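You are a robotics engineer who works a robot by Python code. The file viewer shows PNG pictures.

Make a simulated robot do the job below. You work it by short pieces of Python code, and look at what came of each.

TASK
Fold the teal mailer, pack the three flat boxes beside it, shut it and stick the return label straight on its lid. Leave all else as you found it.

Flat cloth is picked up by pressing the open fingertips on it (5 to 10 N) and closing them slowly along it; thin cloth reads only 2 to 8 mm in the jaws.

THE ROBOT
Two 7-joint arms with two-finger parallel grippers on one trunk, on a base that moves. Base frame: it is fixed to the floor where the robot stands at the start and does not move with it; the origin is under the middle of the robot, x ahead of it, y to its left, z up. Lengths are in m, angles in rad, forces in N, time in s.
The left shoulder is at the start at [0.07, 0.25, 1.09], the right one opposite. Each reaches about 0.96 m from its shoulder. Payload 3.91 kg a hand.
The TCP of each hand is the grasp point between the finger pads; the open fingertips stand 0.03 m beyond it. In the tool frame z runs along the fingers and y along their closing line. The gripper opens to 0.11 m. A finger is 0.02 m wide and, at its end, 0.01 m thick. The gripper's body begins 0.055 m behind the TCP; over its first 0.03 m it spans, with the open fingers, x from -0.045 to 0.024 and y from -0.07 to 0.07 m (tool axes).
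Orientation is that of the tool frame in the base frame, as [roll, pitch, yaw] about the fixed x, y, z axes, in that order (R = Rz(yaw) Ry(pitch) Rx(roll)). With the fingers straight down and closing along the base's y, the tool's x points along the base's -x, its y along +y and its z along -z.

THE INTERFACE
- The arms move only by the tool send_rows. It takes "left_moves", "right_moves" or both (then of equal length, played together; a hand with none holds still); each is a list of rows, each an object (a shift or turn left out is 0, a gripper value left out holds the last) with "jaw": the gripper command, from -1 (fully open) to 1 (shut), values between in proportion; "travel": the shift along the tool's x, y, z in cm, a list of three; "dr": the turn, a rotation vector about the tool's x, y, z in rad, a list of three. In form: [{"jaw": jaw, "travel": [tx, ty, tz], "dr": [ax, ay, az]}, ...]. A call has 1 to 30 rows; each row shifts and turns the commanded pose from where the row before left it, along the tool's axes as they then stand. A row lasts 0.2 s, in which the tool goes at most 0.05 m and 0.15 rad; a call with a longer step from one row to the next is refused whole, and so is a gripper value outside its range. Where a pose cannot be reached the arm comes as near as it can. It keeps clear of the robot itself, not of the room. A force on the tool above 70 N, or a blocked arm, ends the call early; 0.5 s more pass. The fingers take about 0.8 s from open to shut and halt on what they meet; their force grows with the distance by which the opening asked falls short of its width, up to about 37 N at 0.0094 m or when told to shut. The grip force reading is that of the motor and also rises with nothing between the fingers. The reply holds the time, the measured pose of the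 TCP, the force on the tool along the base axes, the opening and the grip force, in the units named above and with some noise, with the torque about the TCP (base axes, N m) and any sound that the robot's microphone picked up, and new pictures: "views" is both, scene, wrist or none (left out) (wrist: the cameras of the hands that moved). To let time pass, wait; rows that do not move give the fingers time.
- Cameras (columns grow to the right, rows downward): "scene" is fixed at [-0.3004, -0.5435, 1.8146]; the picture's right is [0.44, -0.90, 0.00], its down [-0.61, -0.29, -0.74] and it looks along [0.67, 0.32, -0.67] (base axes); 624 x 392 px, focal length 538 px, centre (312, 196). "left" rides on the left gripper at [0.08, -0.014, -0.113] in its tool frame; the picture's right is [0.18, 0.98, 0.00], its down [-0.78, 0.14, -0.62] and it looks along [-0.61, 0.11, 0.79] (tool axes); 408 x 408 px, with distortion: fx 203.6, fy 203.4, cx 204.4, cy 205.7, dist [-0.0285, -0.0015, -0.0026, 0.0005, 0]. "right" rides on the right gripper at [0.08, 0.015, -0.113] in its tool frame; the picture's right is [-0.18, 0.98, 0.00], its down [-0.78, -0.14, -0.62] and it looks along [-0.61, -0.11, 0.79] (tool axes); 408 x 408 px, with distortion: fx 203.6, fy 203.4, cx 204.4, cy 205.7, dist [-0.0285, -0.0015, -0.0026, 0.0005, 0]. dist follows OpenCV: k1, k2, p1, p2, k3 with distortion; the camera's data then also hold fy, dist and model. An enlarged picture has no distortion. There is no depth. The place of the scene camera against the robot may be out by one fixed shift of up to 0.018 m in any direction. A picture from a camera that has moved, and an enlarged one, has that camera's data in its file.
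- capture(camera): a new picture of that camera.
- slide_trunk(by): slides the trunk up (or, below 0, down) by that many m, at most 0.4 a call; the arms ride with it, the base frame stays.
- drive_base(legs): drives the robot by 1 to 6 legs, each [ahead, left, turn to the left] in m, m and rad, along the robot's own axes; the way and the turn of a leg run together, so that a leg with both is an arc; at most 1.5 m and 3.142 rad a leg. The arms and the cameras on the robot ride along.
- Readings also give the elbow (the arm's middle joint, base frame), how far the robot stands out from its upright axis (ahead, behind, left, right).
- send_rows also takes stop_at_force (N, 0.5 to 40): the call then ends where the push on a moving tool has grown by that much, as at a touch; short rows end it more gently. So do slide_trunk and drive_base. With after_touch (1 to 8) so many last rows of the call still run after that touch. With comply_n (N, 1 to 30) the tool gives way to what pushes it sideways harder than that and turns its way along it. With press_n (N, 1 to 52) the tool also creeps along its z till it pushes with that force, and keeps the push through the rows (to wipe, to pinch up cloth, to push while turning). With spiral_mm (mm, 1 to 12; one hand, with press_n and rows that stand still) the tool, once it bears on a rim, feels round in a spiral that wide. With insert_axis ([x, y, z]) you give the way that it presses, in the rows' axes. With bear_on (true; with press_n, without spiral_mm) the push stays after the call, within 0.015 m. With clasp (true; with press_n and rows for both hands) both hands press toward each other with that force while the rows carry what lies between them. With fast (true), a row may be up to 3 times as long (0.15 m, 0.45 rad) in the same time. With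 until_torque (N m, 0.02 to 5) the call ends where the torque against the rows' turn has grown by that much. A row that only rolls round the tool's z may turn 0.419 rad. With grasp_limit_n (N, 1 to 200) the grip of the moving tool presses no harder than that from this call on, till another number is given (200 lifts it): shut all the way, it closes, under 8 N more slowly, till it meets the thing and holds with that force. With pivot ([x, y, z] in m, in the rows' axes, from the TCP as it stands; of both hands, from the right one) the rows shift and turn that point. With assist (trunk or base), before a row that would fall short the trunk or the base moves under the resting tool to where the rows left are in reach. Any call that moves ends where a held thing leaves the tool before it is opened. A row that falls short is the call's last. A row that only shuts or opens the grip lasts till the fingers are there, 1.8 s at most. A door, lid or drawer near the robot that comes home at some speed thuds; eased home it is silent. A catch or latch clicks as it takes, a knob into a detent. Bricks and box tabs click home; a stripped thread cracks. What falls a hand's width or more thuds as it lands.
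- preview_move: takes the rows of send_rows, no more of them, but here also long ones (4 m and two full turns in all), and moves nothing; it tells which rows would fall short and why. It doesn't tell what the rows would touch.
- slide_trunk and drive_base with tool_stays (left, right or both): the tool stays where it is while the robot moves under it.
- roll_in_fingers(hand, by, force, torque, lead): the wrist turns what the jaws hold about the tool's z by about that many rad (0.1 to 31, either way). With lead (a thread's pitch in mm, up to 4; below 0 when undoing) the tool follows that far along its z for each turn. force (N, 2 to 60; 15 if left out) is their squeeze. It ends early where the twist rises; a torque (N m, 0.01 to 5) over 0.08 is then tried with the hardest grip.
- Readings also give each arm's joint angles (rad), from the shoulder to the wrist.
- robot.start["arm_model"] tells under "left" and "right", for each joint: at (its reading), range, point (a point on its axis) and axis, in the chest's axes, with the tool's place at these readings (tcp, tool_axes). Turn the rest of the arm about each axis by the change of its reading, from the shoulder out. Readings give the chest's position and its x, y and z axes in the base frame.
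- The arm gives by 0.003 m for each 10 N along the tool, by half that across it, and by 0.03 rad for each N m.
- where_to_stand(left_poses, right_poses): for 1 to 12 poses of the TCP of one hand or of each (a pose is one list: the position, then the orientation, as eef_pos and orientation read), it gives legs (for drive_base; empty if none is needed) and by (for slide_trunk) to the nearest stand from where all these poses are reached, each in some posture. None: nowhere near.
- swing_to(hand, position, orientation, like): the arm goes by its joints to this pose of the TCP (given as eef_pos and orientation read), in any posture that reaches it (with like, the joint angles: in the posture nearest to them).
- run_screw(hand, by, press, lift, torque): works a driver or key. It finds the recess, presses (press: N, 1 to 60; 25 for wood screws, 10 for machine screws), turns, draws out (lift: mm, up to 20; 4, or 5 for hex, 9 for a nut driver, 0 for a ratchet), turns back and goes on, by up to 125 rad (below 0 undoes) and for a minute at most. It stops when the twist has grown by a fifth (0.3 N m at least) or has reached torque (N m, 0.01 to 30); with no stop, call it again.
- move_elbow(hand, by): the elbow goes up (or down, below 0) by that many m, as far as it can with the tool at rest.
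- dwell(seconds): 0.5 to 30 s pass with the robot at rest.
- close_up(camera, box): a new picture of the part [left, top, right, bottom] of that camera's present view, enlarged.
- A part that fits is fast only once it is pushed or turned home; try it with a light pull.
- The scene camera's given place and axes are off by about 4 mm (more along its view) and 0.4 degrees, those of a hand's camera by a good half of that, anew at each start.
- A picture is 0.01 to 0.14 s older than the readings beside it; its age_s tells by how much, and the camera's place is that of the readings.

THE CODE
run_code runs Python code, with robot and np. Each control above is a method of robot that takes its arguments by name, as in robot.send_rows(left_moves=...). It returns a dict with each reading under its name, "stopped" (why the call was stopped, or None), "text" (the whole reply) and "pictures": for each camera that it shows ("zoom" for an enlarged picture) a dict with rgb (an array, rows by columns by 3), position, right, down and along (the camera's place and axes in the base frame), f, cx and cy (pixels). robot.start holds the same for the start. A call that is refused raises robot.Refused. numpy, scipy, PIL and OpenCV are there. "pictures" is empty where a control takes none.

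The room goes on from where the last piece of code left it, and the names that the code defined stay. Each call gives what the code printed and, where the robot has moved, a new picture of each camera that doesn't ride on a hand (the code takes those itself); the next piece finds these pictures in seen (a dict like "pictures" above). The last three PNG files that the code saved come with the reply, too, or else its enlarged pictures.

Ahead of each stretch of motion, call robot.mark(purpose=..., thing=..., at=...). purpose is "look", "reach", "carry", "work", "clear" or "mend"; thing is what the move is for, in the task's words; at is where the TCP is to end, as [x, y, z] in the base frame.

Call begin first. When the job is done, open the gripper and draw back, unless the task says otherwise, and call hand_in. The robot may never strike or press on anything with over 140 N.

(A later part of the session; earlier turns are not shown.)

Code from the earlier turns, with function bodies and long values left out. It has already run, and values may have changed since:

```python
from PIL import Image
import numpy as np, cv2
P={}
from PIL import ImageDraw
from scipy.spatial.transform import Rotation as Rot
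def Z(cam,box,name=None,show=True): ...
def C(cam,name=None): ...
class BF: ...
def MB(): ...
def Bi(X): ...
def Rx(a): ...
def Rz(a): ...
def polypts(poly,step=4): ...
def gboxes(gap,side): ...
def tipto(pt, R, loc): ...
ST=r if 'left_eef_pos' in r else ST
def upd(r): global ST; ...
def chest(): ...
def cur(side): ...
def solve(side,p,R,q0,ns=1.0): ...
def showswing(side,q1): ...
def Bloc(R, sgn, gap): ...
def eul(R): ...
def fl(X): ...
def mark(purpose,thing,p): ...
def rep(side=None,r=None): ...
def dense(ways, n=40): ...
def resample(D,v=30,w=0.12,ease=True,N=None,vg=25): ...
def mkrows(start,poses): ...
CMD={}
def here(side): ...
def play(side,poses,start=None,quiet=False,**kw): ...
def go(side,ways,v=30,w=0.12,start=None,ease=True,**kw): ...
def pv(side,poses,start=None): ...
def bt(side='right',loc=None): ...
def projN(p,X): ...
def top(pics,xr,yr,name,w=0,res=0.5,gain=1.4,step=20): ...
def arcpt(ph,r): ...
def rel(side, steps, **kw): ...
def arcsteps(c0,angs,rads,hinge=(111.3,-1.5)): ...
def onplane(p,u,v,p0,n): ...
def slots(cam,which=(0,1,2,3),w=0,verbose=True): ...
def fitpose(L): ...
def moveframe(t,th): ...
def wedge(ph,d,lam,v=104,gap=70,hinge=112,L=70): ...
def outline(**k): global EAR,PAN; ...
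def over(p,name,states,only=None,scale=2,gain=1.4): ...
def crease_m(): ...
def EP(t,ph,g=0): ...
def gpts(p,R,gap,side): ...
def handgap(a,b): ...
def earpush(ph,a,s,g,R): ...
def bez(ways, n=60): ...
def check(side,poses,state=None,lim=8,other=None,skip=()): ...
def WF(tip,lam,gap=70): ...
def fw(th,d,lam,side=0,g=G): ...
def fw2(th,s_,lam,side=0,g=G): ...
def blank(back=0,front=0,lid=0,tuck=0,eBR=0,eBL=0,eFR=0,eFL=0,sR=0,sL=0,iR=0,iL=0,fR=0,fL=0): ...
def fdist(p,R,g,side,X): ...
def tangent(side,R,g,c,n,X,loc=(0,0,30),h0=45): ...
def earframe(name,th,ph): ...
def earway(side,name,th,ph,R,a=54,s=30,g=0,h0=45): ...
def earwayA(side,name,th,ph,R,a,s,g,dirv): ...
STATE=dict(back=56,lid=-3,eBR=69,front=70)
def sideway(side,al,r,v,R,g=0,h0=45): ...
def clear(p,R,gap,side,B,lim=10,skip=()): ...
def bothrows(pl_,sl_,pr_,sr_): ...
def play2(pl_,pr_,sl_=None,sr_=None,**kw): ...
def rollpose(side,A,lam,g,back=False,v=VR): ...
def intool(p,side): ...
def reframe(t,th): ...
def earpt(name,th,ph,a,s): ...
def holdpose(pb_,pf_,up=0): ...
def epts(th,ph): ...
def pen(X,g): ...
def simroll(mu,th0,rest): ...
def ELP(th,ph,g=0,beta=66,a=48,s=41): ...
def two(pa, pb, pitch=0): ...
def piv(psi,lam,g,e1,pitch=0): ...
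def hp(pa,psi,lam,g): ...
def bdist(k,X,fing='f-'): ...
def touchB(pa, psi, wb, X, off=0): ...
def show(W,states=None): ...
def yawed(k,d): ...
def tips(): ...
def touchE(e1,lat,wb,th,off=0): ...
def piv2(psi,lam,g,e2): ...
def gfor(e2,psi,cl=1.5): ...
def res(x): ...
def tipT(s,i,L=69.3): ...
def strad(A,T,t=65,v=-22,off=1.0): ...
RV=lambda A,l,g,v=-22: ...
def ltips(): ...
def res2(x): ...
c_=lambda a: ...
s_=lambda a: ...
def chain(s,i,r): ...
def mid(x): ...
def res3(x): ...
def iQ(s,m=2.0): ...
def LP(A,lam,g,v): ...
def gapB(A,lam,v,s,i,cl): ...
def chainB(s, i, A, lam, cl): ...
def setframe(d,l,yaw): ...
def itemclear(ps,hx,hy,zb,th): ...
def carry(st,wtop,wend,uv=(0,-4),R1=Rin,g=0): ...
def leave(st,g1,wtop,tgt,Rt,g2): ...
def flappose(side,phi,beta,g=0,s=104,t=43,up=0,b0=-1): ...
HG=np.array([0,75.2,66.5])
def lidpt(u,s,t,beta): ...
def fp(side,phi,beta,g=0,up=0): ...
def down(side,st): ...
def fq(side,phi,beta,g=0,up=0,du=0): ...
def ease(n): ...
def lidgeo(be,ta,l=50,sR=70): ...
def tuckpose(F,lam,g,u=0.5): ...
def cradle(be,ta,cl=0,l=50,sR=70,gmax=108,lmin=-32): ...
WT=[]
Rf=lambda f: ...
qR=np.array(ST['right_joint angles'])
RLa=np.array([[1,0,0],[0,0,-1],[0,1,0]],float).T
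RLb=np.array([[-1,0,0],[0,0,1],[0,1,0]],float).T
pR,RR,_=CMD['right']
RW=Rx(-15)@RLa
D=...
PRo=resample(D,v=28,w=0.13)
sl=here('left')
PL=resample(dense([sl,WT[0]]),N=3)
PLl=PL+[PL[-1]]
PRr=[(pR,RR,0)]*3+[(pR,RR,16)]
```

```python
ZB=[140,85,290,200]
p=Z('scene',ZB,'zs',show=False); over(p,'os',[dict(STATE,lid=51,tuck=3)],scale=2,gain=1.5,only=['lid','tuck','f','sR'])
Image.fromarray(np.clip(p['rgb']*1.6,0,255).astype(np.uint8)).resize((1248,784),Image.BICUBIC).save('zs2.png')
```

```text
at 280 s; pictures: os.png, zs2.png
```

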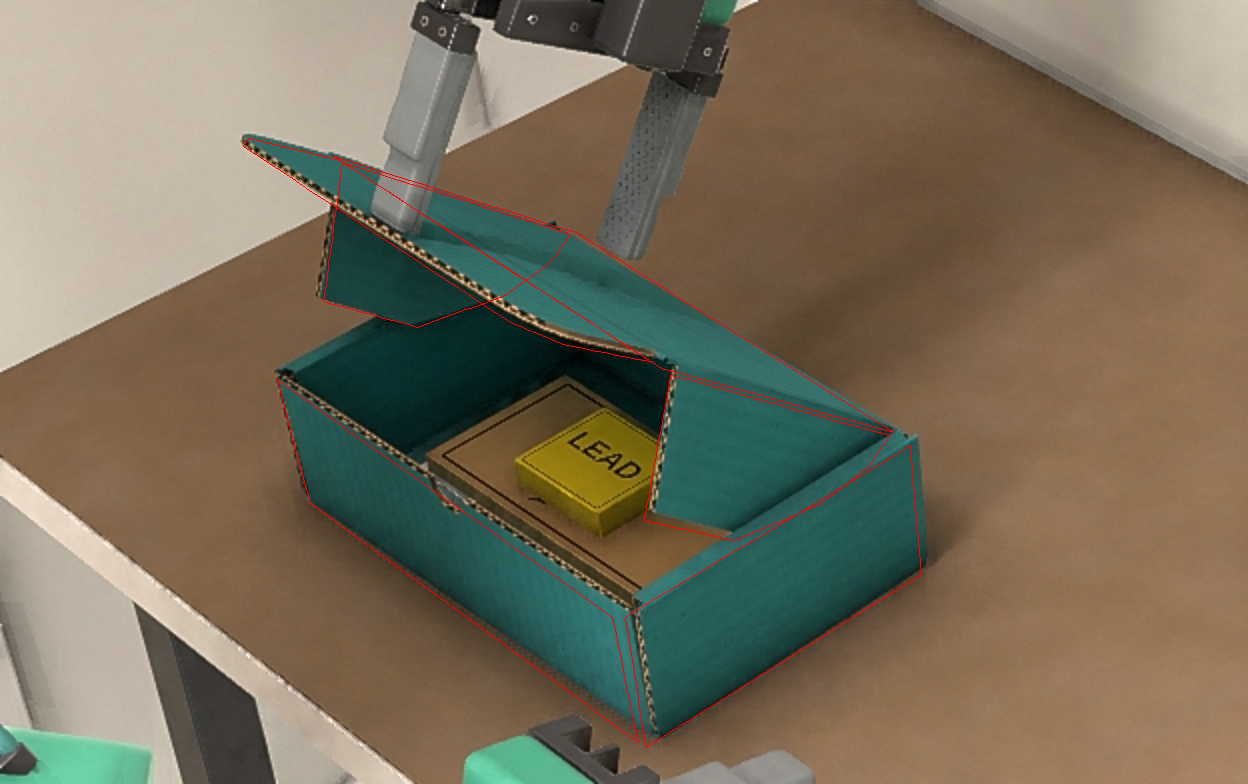

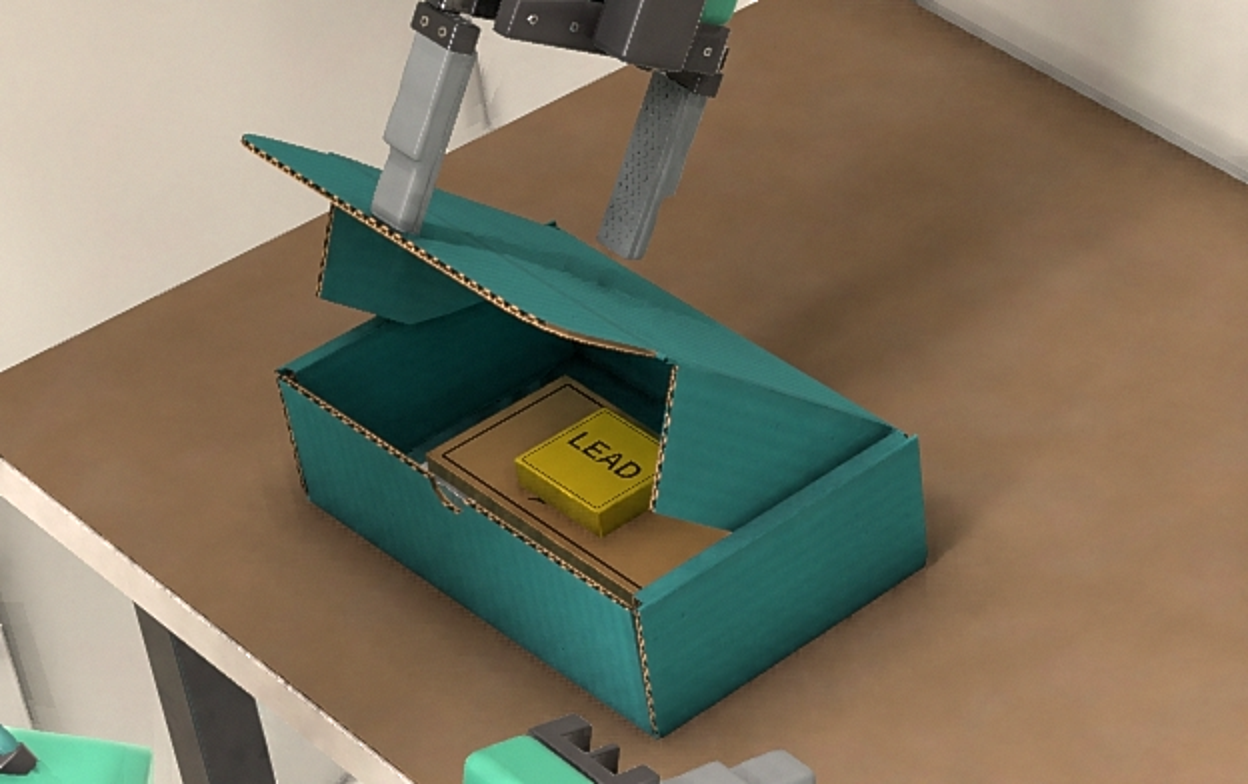

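```python
s0=(np.array([0,-9.2,189.3]),cur('left')[1],108)
PL=resample(dense([WT[0]]+WT[1:5]),v=6,w=0.06)
print(len(PL))
mark('work','mailer tuck flap',PL[-1][0])
r=play('left',PL,s0)
def look(st,only=['lid','tuck','f','sR'],zb=None):
    p=Z('scene',zb or ZB,'zs',show=False); over(p,'os',st,scale=2,gain=1.6,only=only)
    C('left','l1'); over(P['l1'],'ol',st,only=['lid','tuck','front','back'],gain=1.6)
look([dict(STATE,lid=53,tuck=62)])
```

```text
9
left p [  1.2 -27.1 154.7] z [ 0.007 -0.206 -0.979] y [-0.007  0.979 -0.206] gap 107.8 g 0 F [0.8 0.5 1.9] M [-0.16 -0.03  0.03] elb [0.35 0.72 1.23] q [ 1.69  0.3  -1.87  1.41  1.9  -1.46 -0.65]
stopped: None ['clock: 282.0', "left joints allow a turn about the tool's z of: [2.269, -4.014]"]
at 282 s; pictures: scene, os.png, l1.png, ol.png
```

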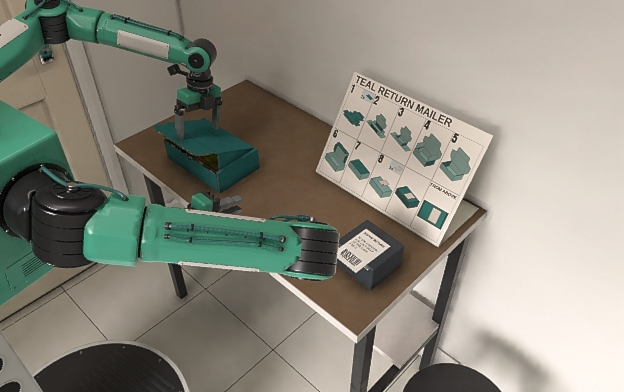

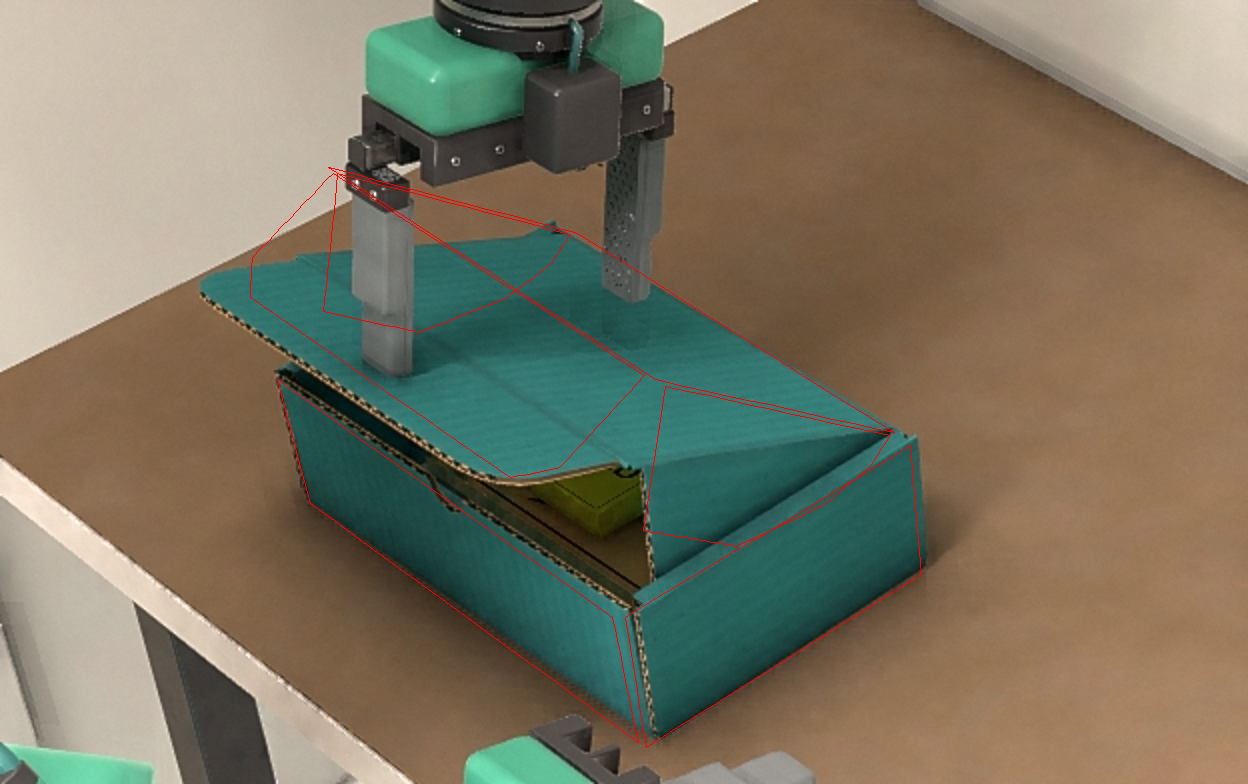

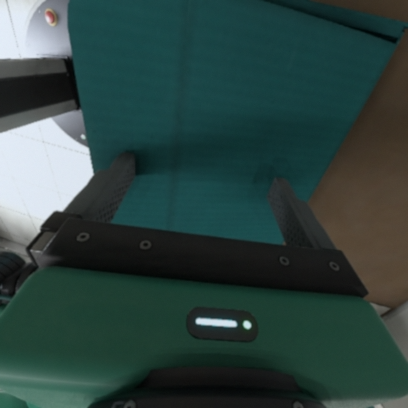

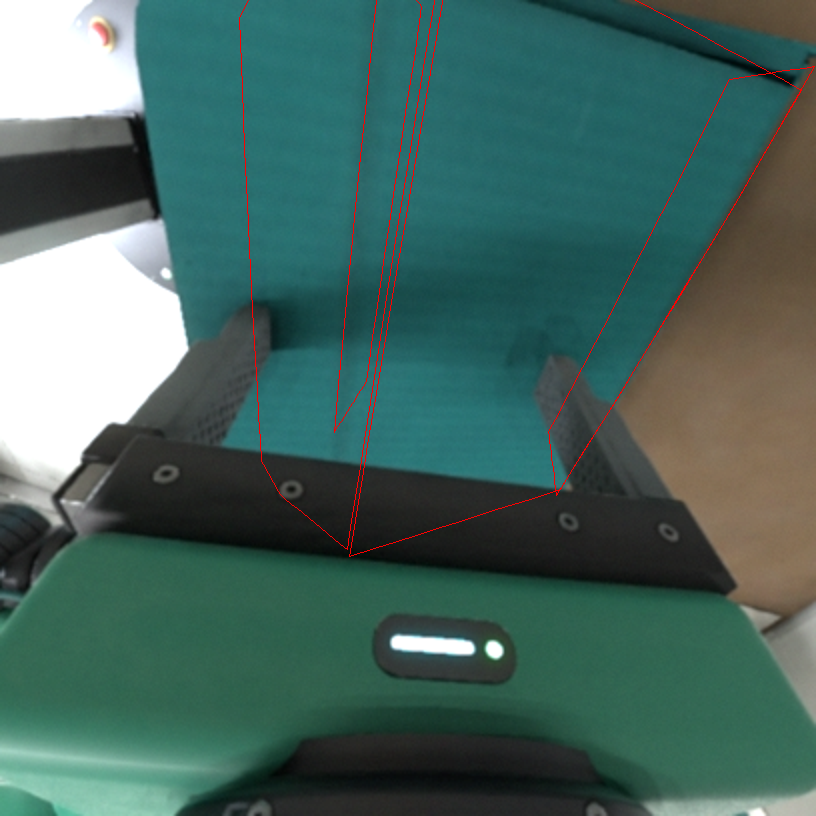

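```python
r=upd(robot.dwell(seconds=1.0)); rep()
for n,X in outline().items():
    if n in('tuck','fR','lid','front'): print(n,np.round(X,1).tolist())
look([dict(STATE,lid=68,tuck=12)])
```

```text
left p [  1.4 -26.9 154.4] z [-0.002 -0.205 -0.979] y [-0.     0.979 -0.205] gap 107.8 g 0 F [-0.1 -1.4  1.5] M [-0.11 -0.02  0.03] elb [0.36 0.72 1.23] q [ 1.69  0.29 -1.87  1.41  1.9  -1.46 -0.65]
right p [ 271.8 -149.4  103.1] z [ 0.004  0.966 -0.258] y [-0.003 -0.258 -0.966] gap 18.8 g 0 F [-0.1  0.2 -0.7] M [-0.01 -0.03  0.02] elb [ 0.35 -0.17  1.07] q [ 1.2   0.82 -2.1   2.42 -0.45 -1.83  0.38]
stopped: None ['clock: 283.0']
front [[-112.0, -74.0, -1.5], [112.0, -74.0, -1.5], [112.0, -142.0, -1.5], [-112.0, -142.0, -1.5]]
lid [[-105.0, 142.0, -1.5], [105.0, 142.0, -1.5], [105.0, 286.0, -1.5], [-105.0, 286.0, -1.5]]
tuck [[-100.0, 286.0, -1.5], [100.0, 286.0, -1.5], [100.0, 334.0, -1.5], [85.0, 348.0, -1.5], [-85.0, 348.0, -1.5], [-100.0, 334.0, -1.5]]
fR [[104.0, 144.0, -1.5], [119.0, 148.0, -1.5], [139.0, 165.0, -1.5], [163.0, 205.0, -1.5], [163.0, 259.0, -1.5], [104.0, 280.0, -1.5]]
at 283 s; pictures: scene, os.png, l1.png, ol.png
```

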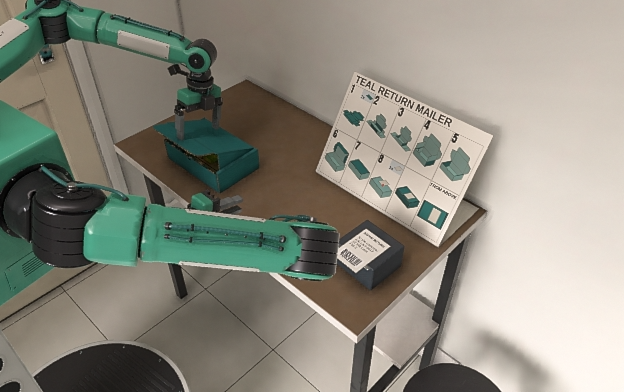

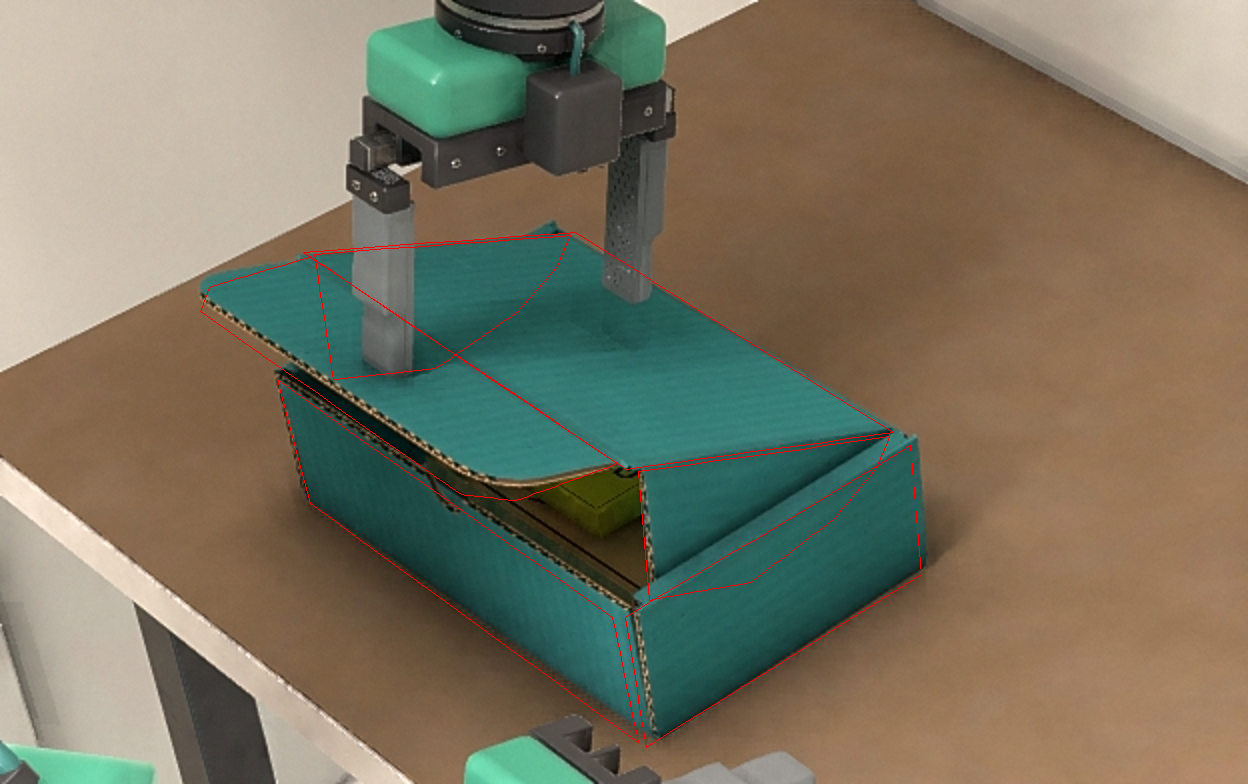

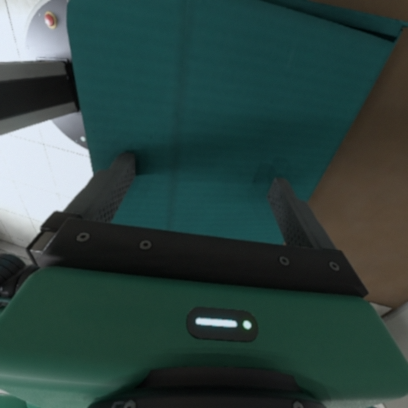

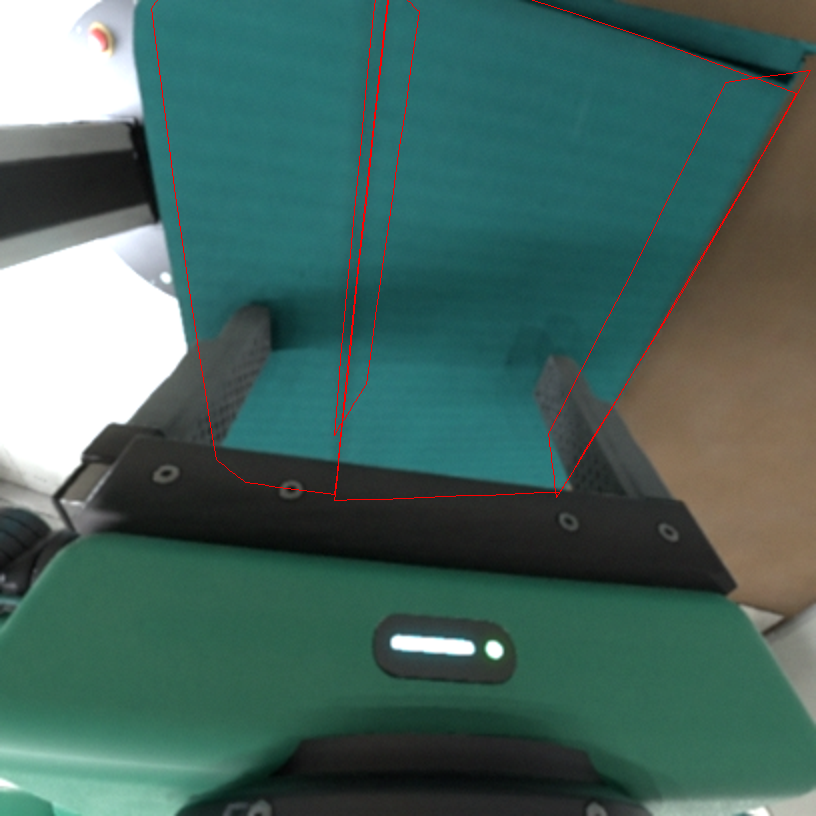

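```python
STATE['lid']=69; STATE['tuck']=5
def sidepose(be,ta,u=108,l=46,g=0,dn=0):
    a=be+ta; Cc=HG[1:]+144*np.array([-s_(be),c_(be)]); q=Cc+l*np.array([-s_(a),c_(a)])+dn*np.array([c_(a),s_(a)])
    z=np.array([-1.,0,0]); x=np.array([0,s_(a),-c_(a)]); return (np.array([u,q[0],q[1]]),np.c_[x,np.cross(z,x),z],g)
sr=here('right'); pre=sidepose(68,5,u=160,g=34)
Rm=sr[1]@Rot.from_rotvec(0.55*Rot.from_matrix(sr[1].T@pre[1]).as_rotvec()).as_matrix()
D=bez([sr,(np.array([225,-135,128.]),Rm,28),(pre[0]+[30,0,0],pre[1],34),pre])
PA=resample(D,v=28,w=0.14)
FOLD=[(68,5),(67,18),(65.5,32),(63.5,48),(62,62),(60.5,76),(60,90)]
PF=[sidepose(*f) for f in FOLD]
q=np.array(ST['right_joint angles'])
for p,R,g in PA[::3]+[PA[-1]]+PF:
    q,e,el_=solve('right',p,R,q); print(np.round(p),np.round(R[:,2],2),np.round(q,2),round(e,4),np.round(el_,2))
check('right',PA,lim=15)
for f,P_ in zip(FOLD,PF): check('right',[P_],dict(STATE,lid=f[0]+1,tuck=f[1]),lim=15,skip=[('f','tuck')])
pv('right',PA+[sidepose(68,5,u=135,g=34)]+resample(dense(PF),v=30,w=0.14,ease=False))
```

```text
[ 268. -148.  105.] [-0.06  0.96 -0.26] [ 0.37  0.9  -1.18  2.42 -0.64 -1.42 -0.1 ] 0.0 [ 0.19 -0.21  0.94]
[ 247. -140.  115.] [-0.45  0.86 -0.24] [ 0.38  1.07 -1.12  2.41 -0.54 -0.88  0.  ] 0.0 [ 0.18 -0.25  1.  ]
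[ 224. -129.  124.] [-0.76  0.63 -0.17] [ 0.43  1.14 -1.06  2.28 -0.56 -0.31  0.15] 0.0 [ 0.18 -0.26  1.03]
[ 199. -115.  130.] [-0.95  0.29 -0.08] [ 0.43  1.04 -0.9   2.07 -0.59  0.27  0.22] 0.0 [ 0.19 -0.24  1.  ]
[ 160. -102.  134.] [-1. -0.  0.] [ 0.57  0.88 -0.95  1.87 -0.54  0.64  0.21] 0.0 [ 0.24 -0.2   0.97]
[ 160. -102.  134.] [-1. -0.  0.] [ 0.58  0.89 -0.96  1.87 -0.53  0.64  0.19] 0.0 [ 0.24 -0.2   0.97]
[ 108. -102.  134.] [-1.  0.  0.] [ 0.65  0.79 -1.05  1.85 -0.58  0.54  0.24] 0.0 [ 0.27 -0.17  0.96]
[ 108. -103.  127.] [-1.  0.  0.] [ 0.61  0.78 -1.02  1.85 -0.63  0.56  0.05] 0.0 [ 0.26 -0.16  0.95]
[ 108. -101.  120.] [-1.  0.  0.] [ 0.58  0.76 -0.99  1.83 -0.66  0.58 -0.16] 0.0 [ 0.26 -0.16  0.94]
[108. -96. 114.] [-1.  0.  0.] [ 0.56  0.74 -0.96  1.8  -0.68  0.61 -0.4 ] 0.0 [ 0.26 -0.15  0.93]
[108. -90. 108.] [-1.  0.  0.] [ 0.56  0.72 -0.94  1.77 -0.69  0.63 -0.62] 0.0 [ 0.25 -0.15  0.93]
[108. -82. 104.] [-1.  0.  0.] [ 0.56  0.71 -0.93  1.74 -0.7   0.65 -0.84] 0.0 [ 0.26 -0.14  0.93]
[108. -73.  99.] [-1.  0.  0.] [ 0.56  0.69 -0.92  1.7  -0.7   0.68 -1.08] 0.0 [ 0.26 -0.14  0.92]
right rows 13 hands 115 {}
right rows 1 hands 67 {}
right rows 1 hands 67 {}
right rows 1 hands 67 {}
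right rows 1 hands 67 {}
right rows 1 hands 68 {}
right rows 1 hands 69 {'F+/fR': (11.0, 0)}
right rows 1 hands 71 {'f+/fR': (7.0, 0), 'F+/eFR': (15.0, 0), 'F+/fR': (3.0, 0), 'F+/sR': (11.0, 0), 'F+/iR': (12.0, 0)}
every row is in reach
at 283 s; pictures: scene
```

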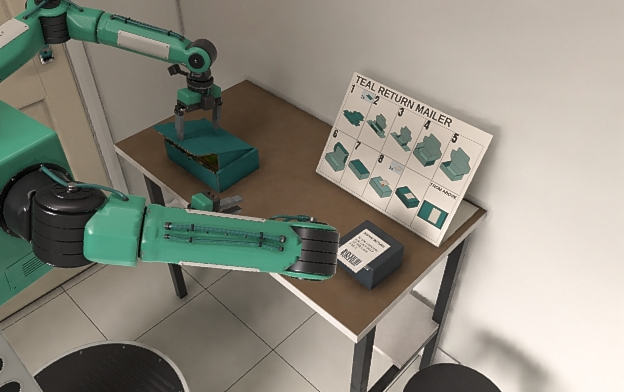

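```python
mark('mend','mailer tuck flap',sidepose(68,5)[0])
r=play('right',PA,sr); rep('left')
C('right','r2'); over(P['r2'],'or',[dict(STATE,lid=68,tuck=5)],only=['lid','tuck','fR','sR','front'],gain=1.4)
```

```text
right p [ 159.3 -101.9  134.1] z [-1.    -0.002 -0.006] y [ 0.006 -0.296 -0.955] gap 34.0 g 0 F [ 0.2  0.3 -0.3] M [-0.02 -0.02  0.01] elb [ 0.36 -0.18  1.17] q [ 1.56  0.86 -2.26  1.88 -2.35 -0.72  2.27]
stopped: None ['clock: 285.9', "right joints allow a turn about the tool's z of: [0.873, -5.585]"]
left p [  1.4 -26.6 154.2] z [-0.003 -0.201 -0.98 ] y [-0.002  0.98  -0.201] gap 107.6 g 0 F [0.  1.2 1.1] M [-0.02 -0.01 -0.01] elb [0.36 0.72 1.23] q [ 1.7   0.3  -1.87  1.41  1.9  -1.46 -0.65]
stopped: None ['clock: 285.9', "right joints allow a turn about the tool's z of: [0.873, -5.585]"]
at 286 s; pictures: scene, r2.png, or.png
```

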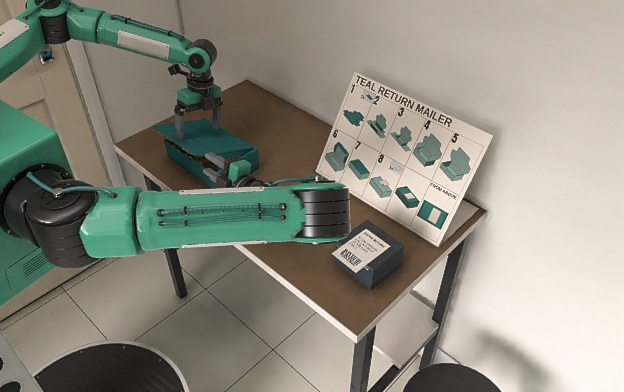

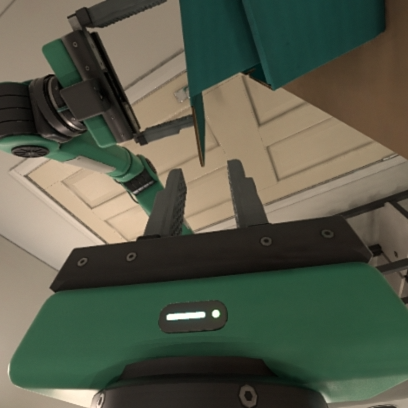

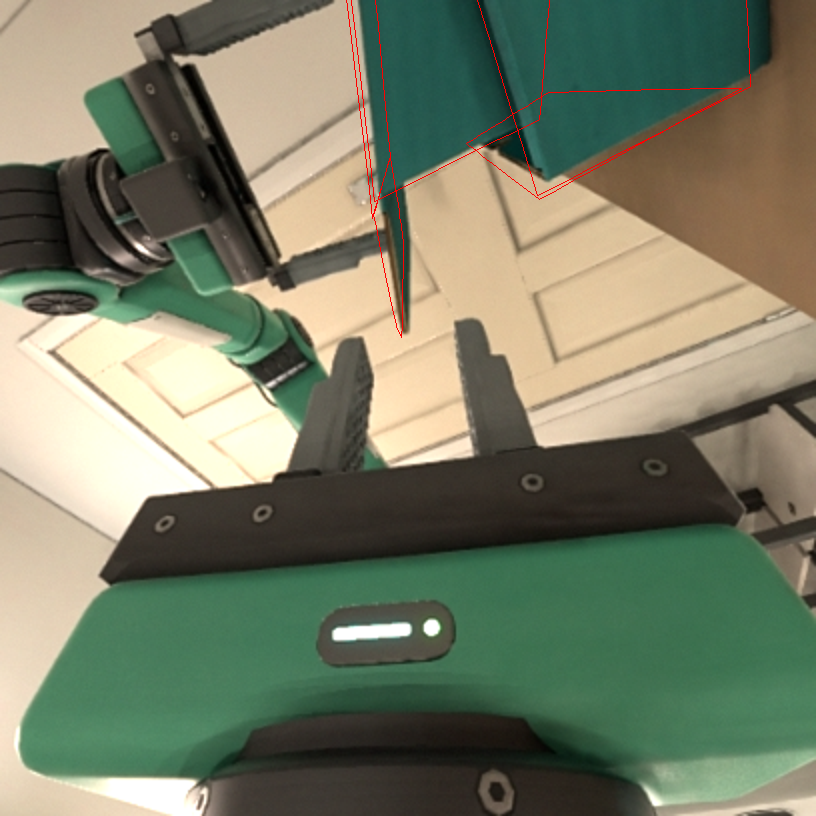

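```python
p=Z('right',[150,20,320,190],'z2',show=False); over(p,'or',[dict(STATE,lid=69.5,tuck=3)],only=['lid','tuck','fR','sR','front'],gain=1.6,scale=2)
Image.fromarray(np.clip(p['rgb']*1.8,0,255).astype(np.uint8)).resize((816,816),Image.BICUBIC).save('z2b.png')
print(p['rgb'].shape)
```

```text
(408, 408, 3)
at 286 s; pictures: or.png, z2b.png
```

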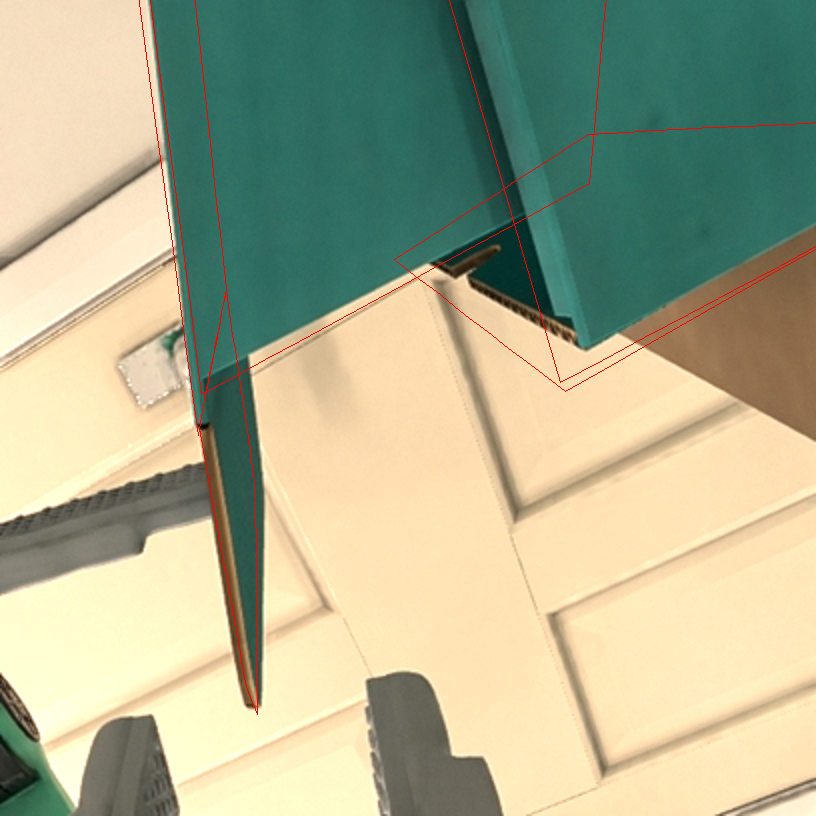

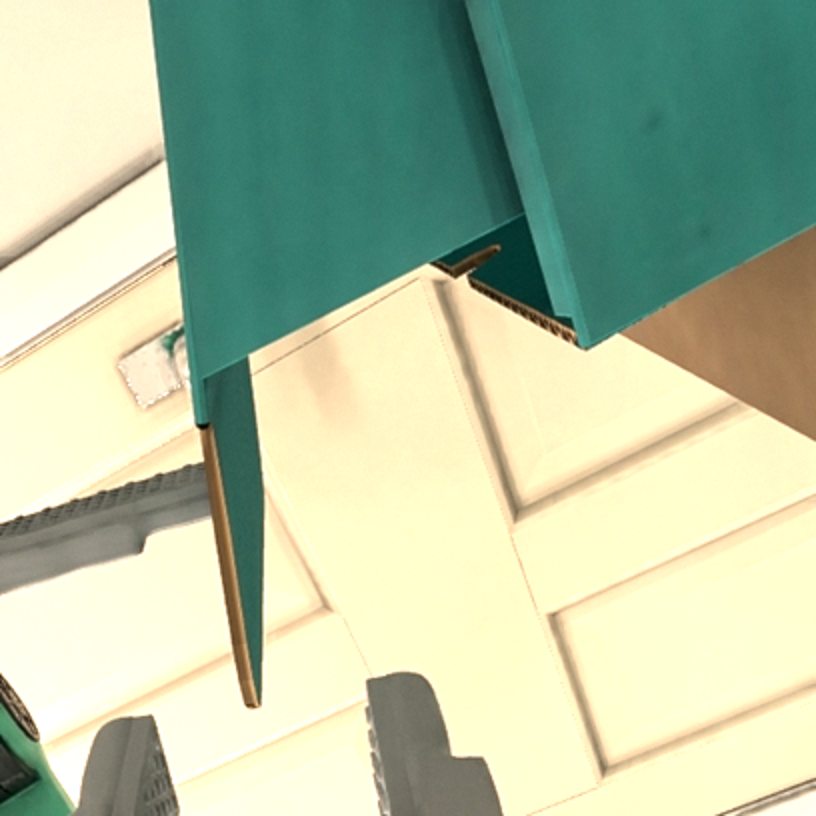

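```python
p=P['z2']; h=lambda x:(x/2-0.25)
def onu(p,x,y,u): return np.round(onplane(p,h(x),h(y),[u,0,0],[1,0,0]),1)
print('side top front outer',onu(p,586,349,116.5),'side top inner front',onu(p,556,316,107))
print('front wall top right',onu(p,577,338,112),'notch right',onu(p,470,280,18),'notch left',onu(p,455,273,-18),'left',onu(p,430,262,-112))
print('crease',onu(p,203,426,100),onu(p,200,424,105),'flap corner',onu(p,203,378,105),'tuck tip',onu(p,253,707,88))
ps=Z('scene',[185,140,245,200],'zs3',show=False); print(ps['rgb'].shape)
Image.fromarray(np.clip(ps['rgb']*1.8,0,255).astype(np.uint8)).resize((ps['rgb'].shape[1]*2,ps['rgb'].shape[0]*2),Image.BICUBIC).save('zs3.png')
print(Bi(p['position']))
```

```text
side top front outer [116.5 -72.6  64.4] side top inner front [107.  -68.7  65.3]
front wall top right [112.  -71.7  64.3] notch right [ 18.  -73.4  63.7] notch left [-18.  -76.2  62. ] left [-112.   -84.2   57.2]
crease [100.  -58.3 121.4] [105. -57. 121.] flap corner [105.  -51.4 117.3] tuck tip [  88.  -113.8  141.2]
(392, 624, 3)
[273.7725 -29.8658  96.9853]
at 286 s; pictures: zs3.png
```

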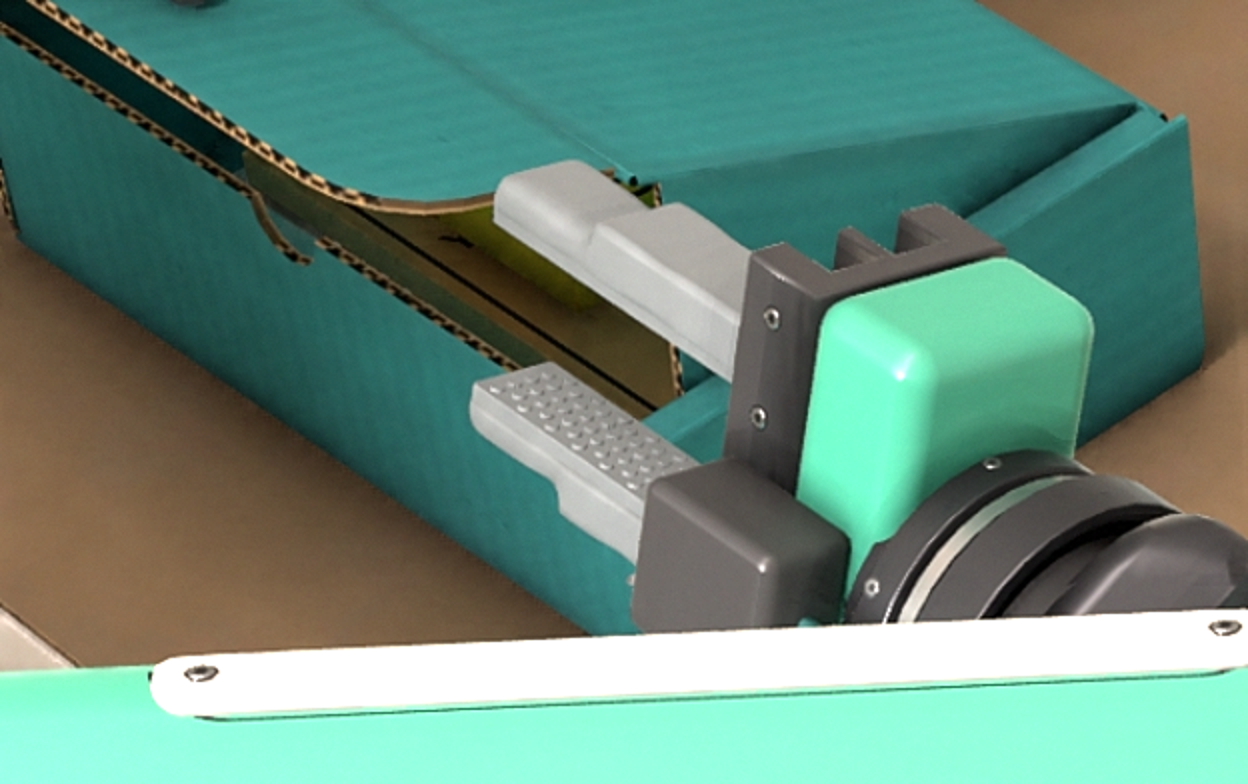

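```python
sr=here('right'); G=sidepose(67,4,g=22)
PG=resample(dense([sr,sidepose(67,4,u=135,g=32),G]),N=3)+[(G[0],G[1],0)]
mark('reach','mailer tuck flap',G[0])
r=play('right',PG,sr); rep('left')
C('right','r2'); over(P['r2'],'or',[dict(STATE,lid=68,tuck=4)],only=['lid','tuck','fR','sR','front'],gain=1.4)
```

```text
right p [108.4 -99.1 137.8] z [-1.    -0.005  0.003] y [-0.001 -0.328 -0.945] gap 2.0 g 16 F [ 2.6 -2.2  0.9] M [-0.1  -0.02  0.16] elb [ 0.38 -0.15  1.16] q [ 1.52  0.76 -2.19  1.86 -2.26 -0.65  2.24]
stopped: None ['clock: 289.5', "right joints allow a turn about the tool's z of: [0.873, -5.585]"]
left p [  1.3 -26.7 154.3] z [-0.005 -0.201 -0.98 ] y [-0.002  0.98  -0.201] gap 107.6 g 0 F [-0.6  1.2  0.5] M [-0.03  0.02 -0.05] elb [0.36 0.72 1.23] q [ 1.7   0.3  -1.87  1.41  1.9  -1.46 -0.65]
stopped: None ['clock: 289.5', "right joints allow a turn about the tool's z of: [0.873, -5.585]"]
at 289 s; pictures: scene, r2.png, or.png
```

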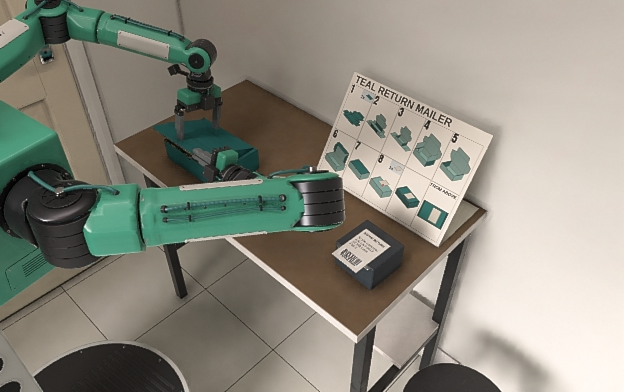

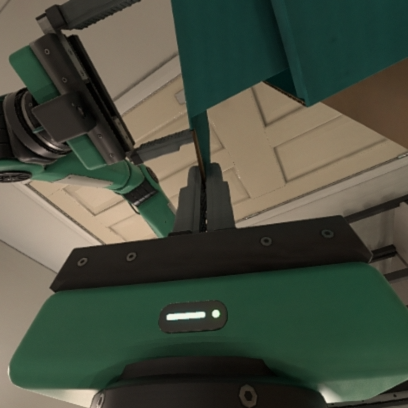

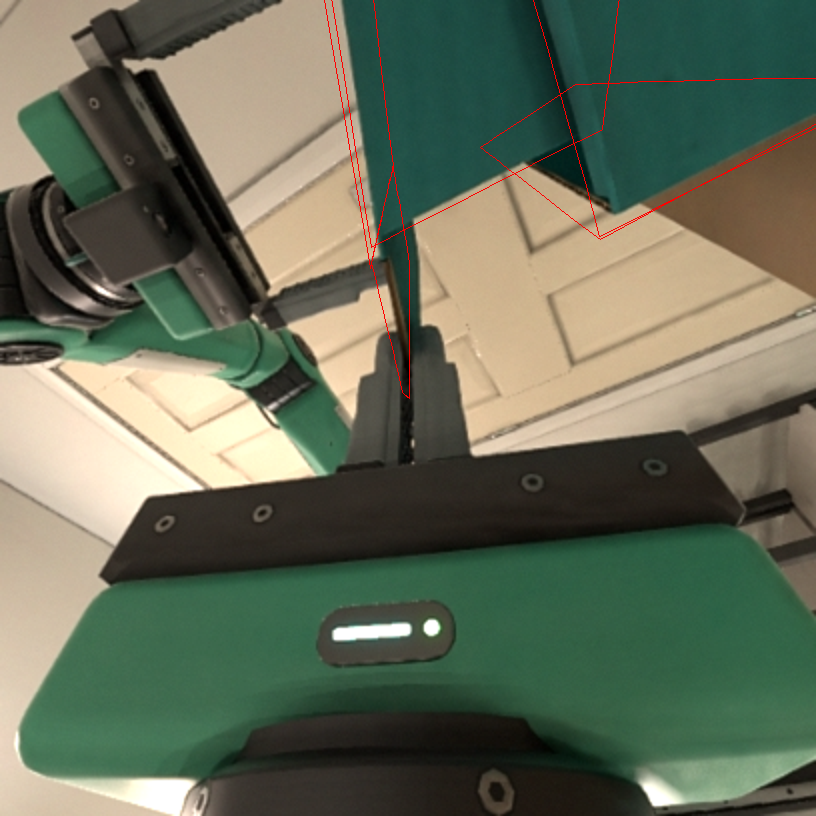

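```python
p=Z('right',[160,70,260,190],'z2',show=False)
Image.fromarray(np.clip(p['rgb']*2.2,0,255).astype(np.uint8)).resize((816,816),Image.BICUBIC).save('z2b.png')
im=Image.open('z2b.png'); d=ImageDraw.Draw(im); pp,RR=cur('right')
def tl(a,b,col):
    X=np.array([pp+RR@np.array(a,float),pp+RR@np.array(b,float)]); uv,_=projN(p,BF.O+(X/1000)@MB().T); uv=(uv+.5)*2; d.line([tuple(uv[0]),tuple(uv[1])],fill=col)
tl([10,0,30],[10,0,-20],(255,0,0)); tl([10,0,8],[60,0,8],(255,255,0)); tl([46,-4,8],[46,4,8],(255,255,0)); tl([10,-11,30],[10,11,30],(255,0,0))
im.save('z2c.png')
```

```text
at 289 s; pictures: z2b.png, z2c.png
```

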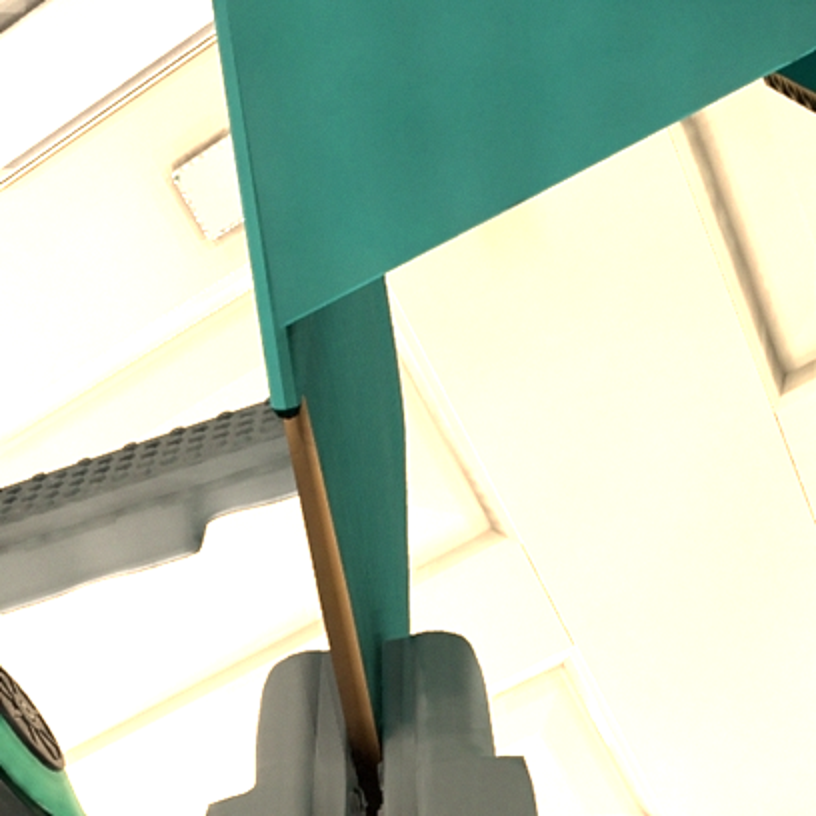

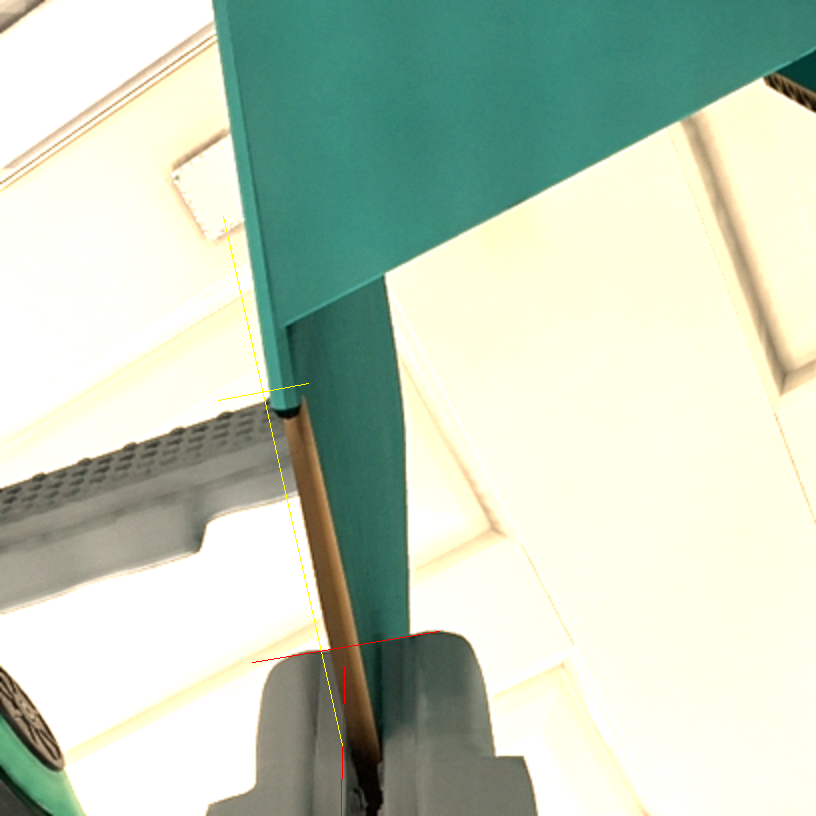

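```python
def two(F,Rc):
    F=np.array(F,float); d=np.array(Rc,float)-F; return tuckpose(F,np.degrees(np.arctan2(d[1],d[0])),np.linalg.norm(d),u=1)
sl=here('left'); sr=here('right')
FOLD=[(67,4),(66.5,18),(65.5,32),(63.5,48),(62,62),(60.5,76),(60,89)]
WR=[sidepose(*f,l=45) for f in FOLD]
WL=[sl,sl,two((-86,135),(20,114)),two((-86,130),(20,113)),two((-85,119),(19,110)),two((-82.5,107),(17,107)),two((-78.5,97.5),(15.5,105))]
ts=ease(14)*6
def at(W,t):
    i=min(int(t),len(W)-2); f=t-i; a,b=W[i],W[i+1]
    return (a[0]*(1-f)+b[0]*f,a[1]@Rot.from_rotvec(Rot.from_matrix(a[1].T@b[1]).as_rotvec()*f).as_matrix(),a[2]*(1-f)+b[2]*f)
PRr=[at(WR,t) for t in ts]; PLl=[at(WL,t) for t in ts]
for t,a,b in zip(ts,PLl,PRr):
    f=[np.interp(t,range(7),[x[k] for x in FOLD]) for k in(0,1)]
    print(np.round(f),np.round(a[0]),round(a[2]),clear(*a,'left',blank(**dict(STATE,lid=f[0]+1,tuck=f[1])),6),round(handgap(a,b)))
s0=(np.array([108.2,-99.6,137.7]),sr[1],0)
print(max(np.linalg.norm(x['dr']) for x in mkrows(s0,PRr)))
mark('work','mailer tuck flap',PRr[-1][0])
r=play2(PLl,PRr,sl,s0)
C('right','r2'); over(P['r2'],'or',[dict(STATE,lid=61,tuck=89)],only=['lid','tuck','fR','sR','front'],gain=1.4)
look([dict(STATE,lid=61,tuck=89)])
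```

```text
[67.  7.] [  1. -27. 154.] 108 ['f-/tuck -1'] 67
[67. 14.] [  1. -27. 154.] 108 ['f-/tuck 3'] 67
[66. 20.] [  1. -27. 154.] 108 ['f-/tuck 5'] 67
[66. 27.] [  1. -27. 154.] 108 [] 67
[65. 33.] [  1. -27. 154.] 108 [] 67
[64. 41.] [  1. -28. 152.] 108 [] 67
[64. 48.] [  1. -28. 151.] 107 [] 67
[63. 54.] [  1. -29. 148.] 106 ['f-/tuck 4'] 67
[62. 61.] [  1. -30. 145.] 105 ['f-/tuck 4'] 67
[61. 67.] [  1. -31. 142.] 103 ['f-/tuck 0'] 67
[61. 74.] [  1. -32. 138.] 100 ['f+/lid 4', 'f-/tuck 1'] 67
[60. 80.] [  1. -33. 135.] 98 ['f+/lid 2', 'f-/tuck -1'] 67
[60. 86.] [  1. -34. 133.] 95 ['f+/lid 1', 'f-/tuck 0'] 67
[60. 89.] [  1. -34. 131.] 94 ['f+/lid 0', 'f-/tuck 2'] 67
0.11277512089809515
left p [  1.6 -33.1 130.4] z [ 0.004  0.074 -0.997] y [-0.     0.997  0.074] gap 94.7 g 0 F [-0.7 -0.  -0.3] M [ 0.03 -0.01 -0.02] elb [0.35 0.74 1.24] q [ 1.72  0.36 -1.93  1.64  1.62 -1.22 -0.45]
right p [108.7 -74.  100.4] z [-1.     0.006  0.006] y [ 0.002  0.856 -0.517] gap 3.3 g 14 F [-1.2  0.7 -0.3] M [-0.27  0.13 -0.07] elb [ 0.37 -0.15  1.1 ] q [ 1.28  0.77 -1.93  1.72 -2.55 -0.62  1.09]
stopped: None ['clock: 293.5', "left joints allow a turn about the tool's z of: [2.443, -3.491]", "right joints allow a turn about the tool's z of: [2.269, -4.189]"]
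at 294 s; pictures: scene, os.png, l1.png, ol.png
```

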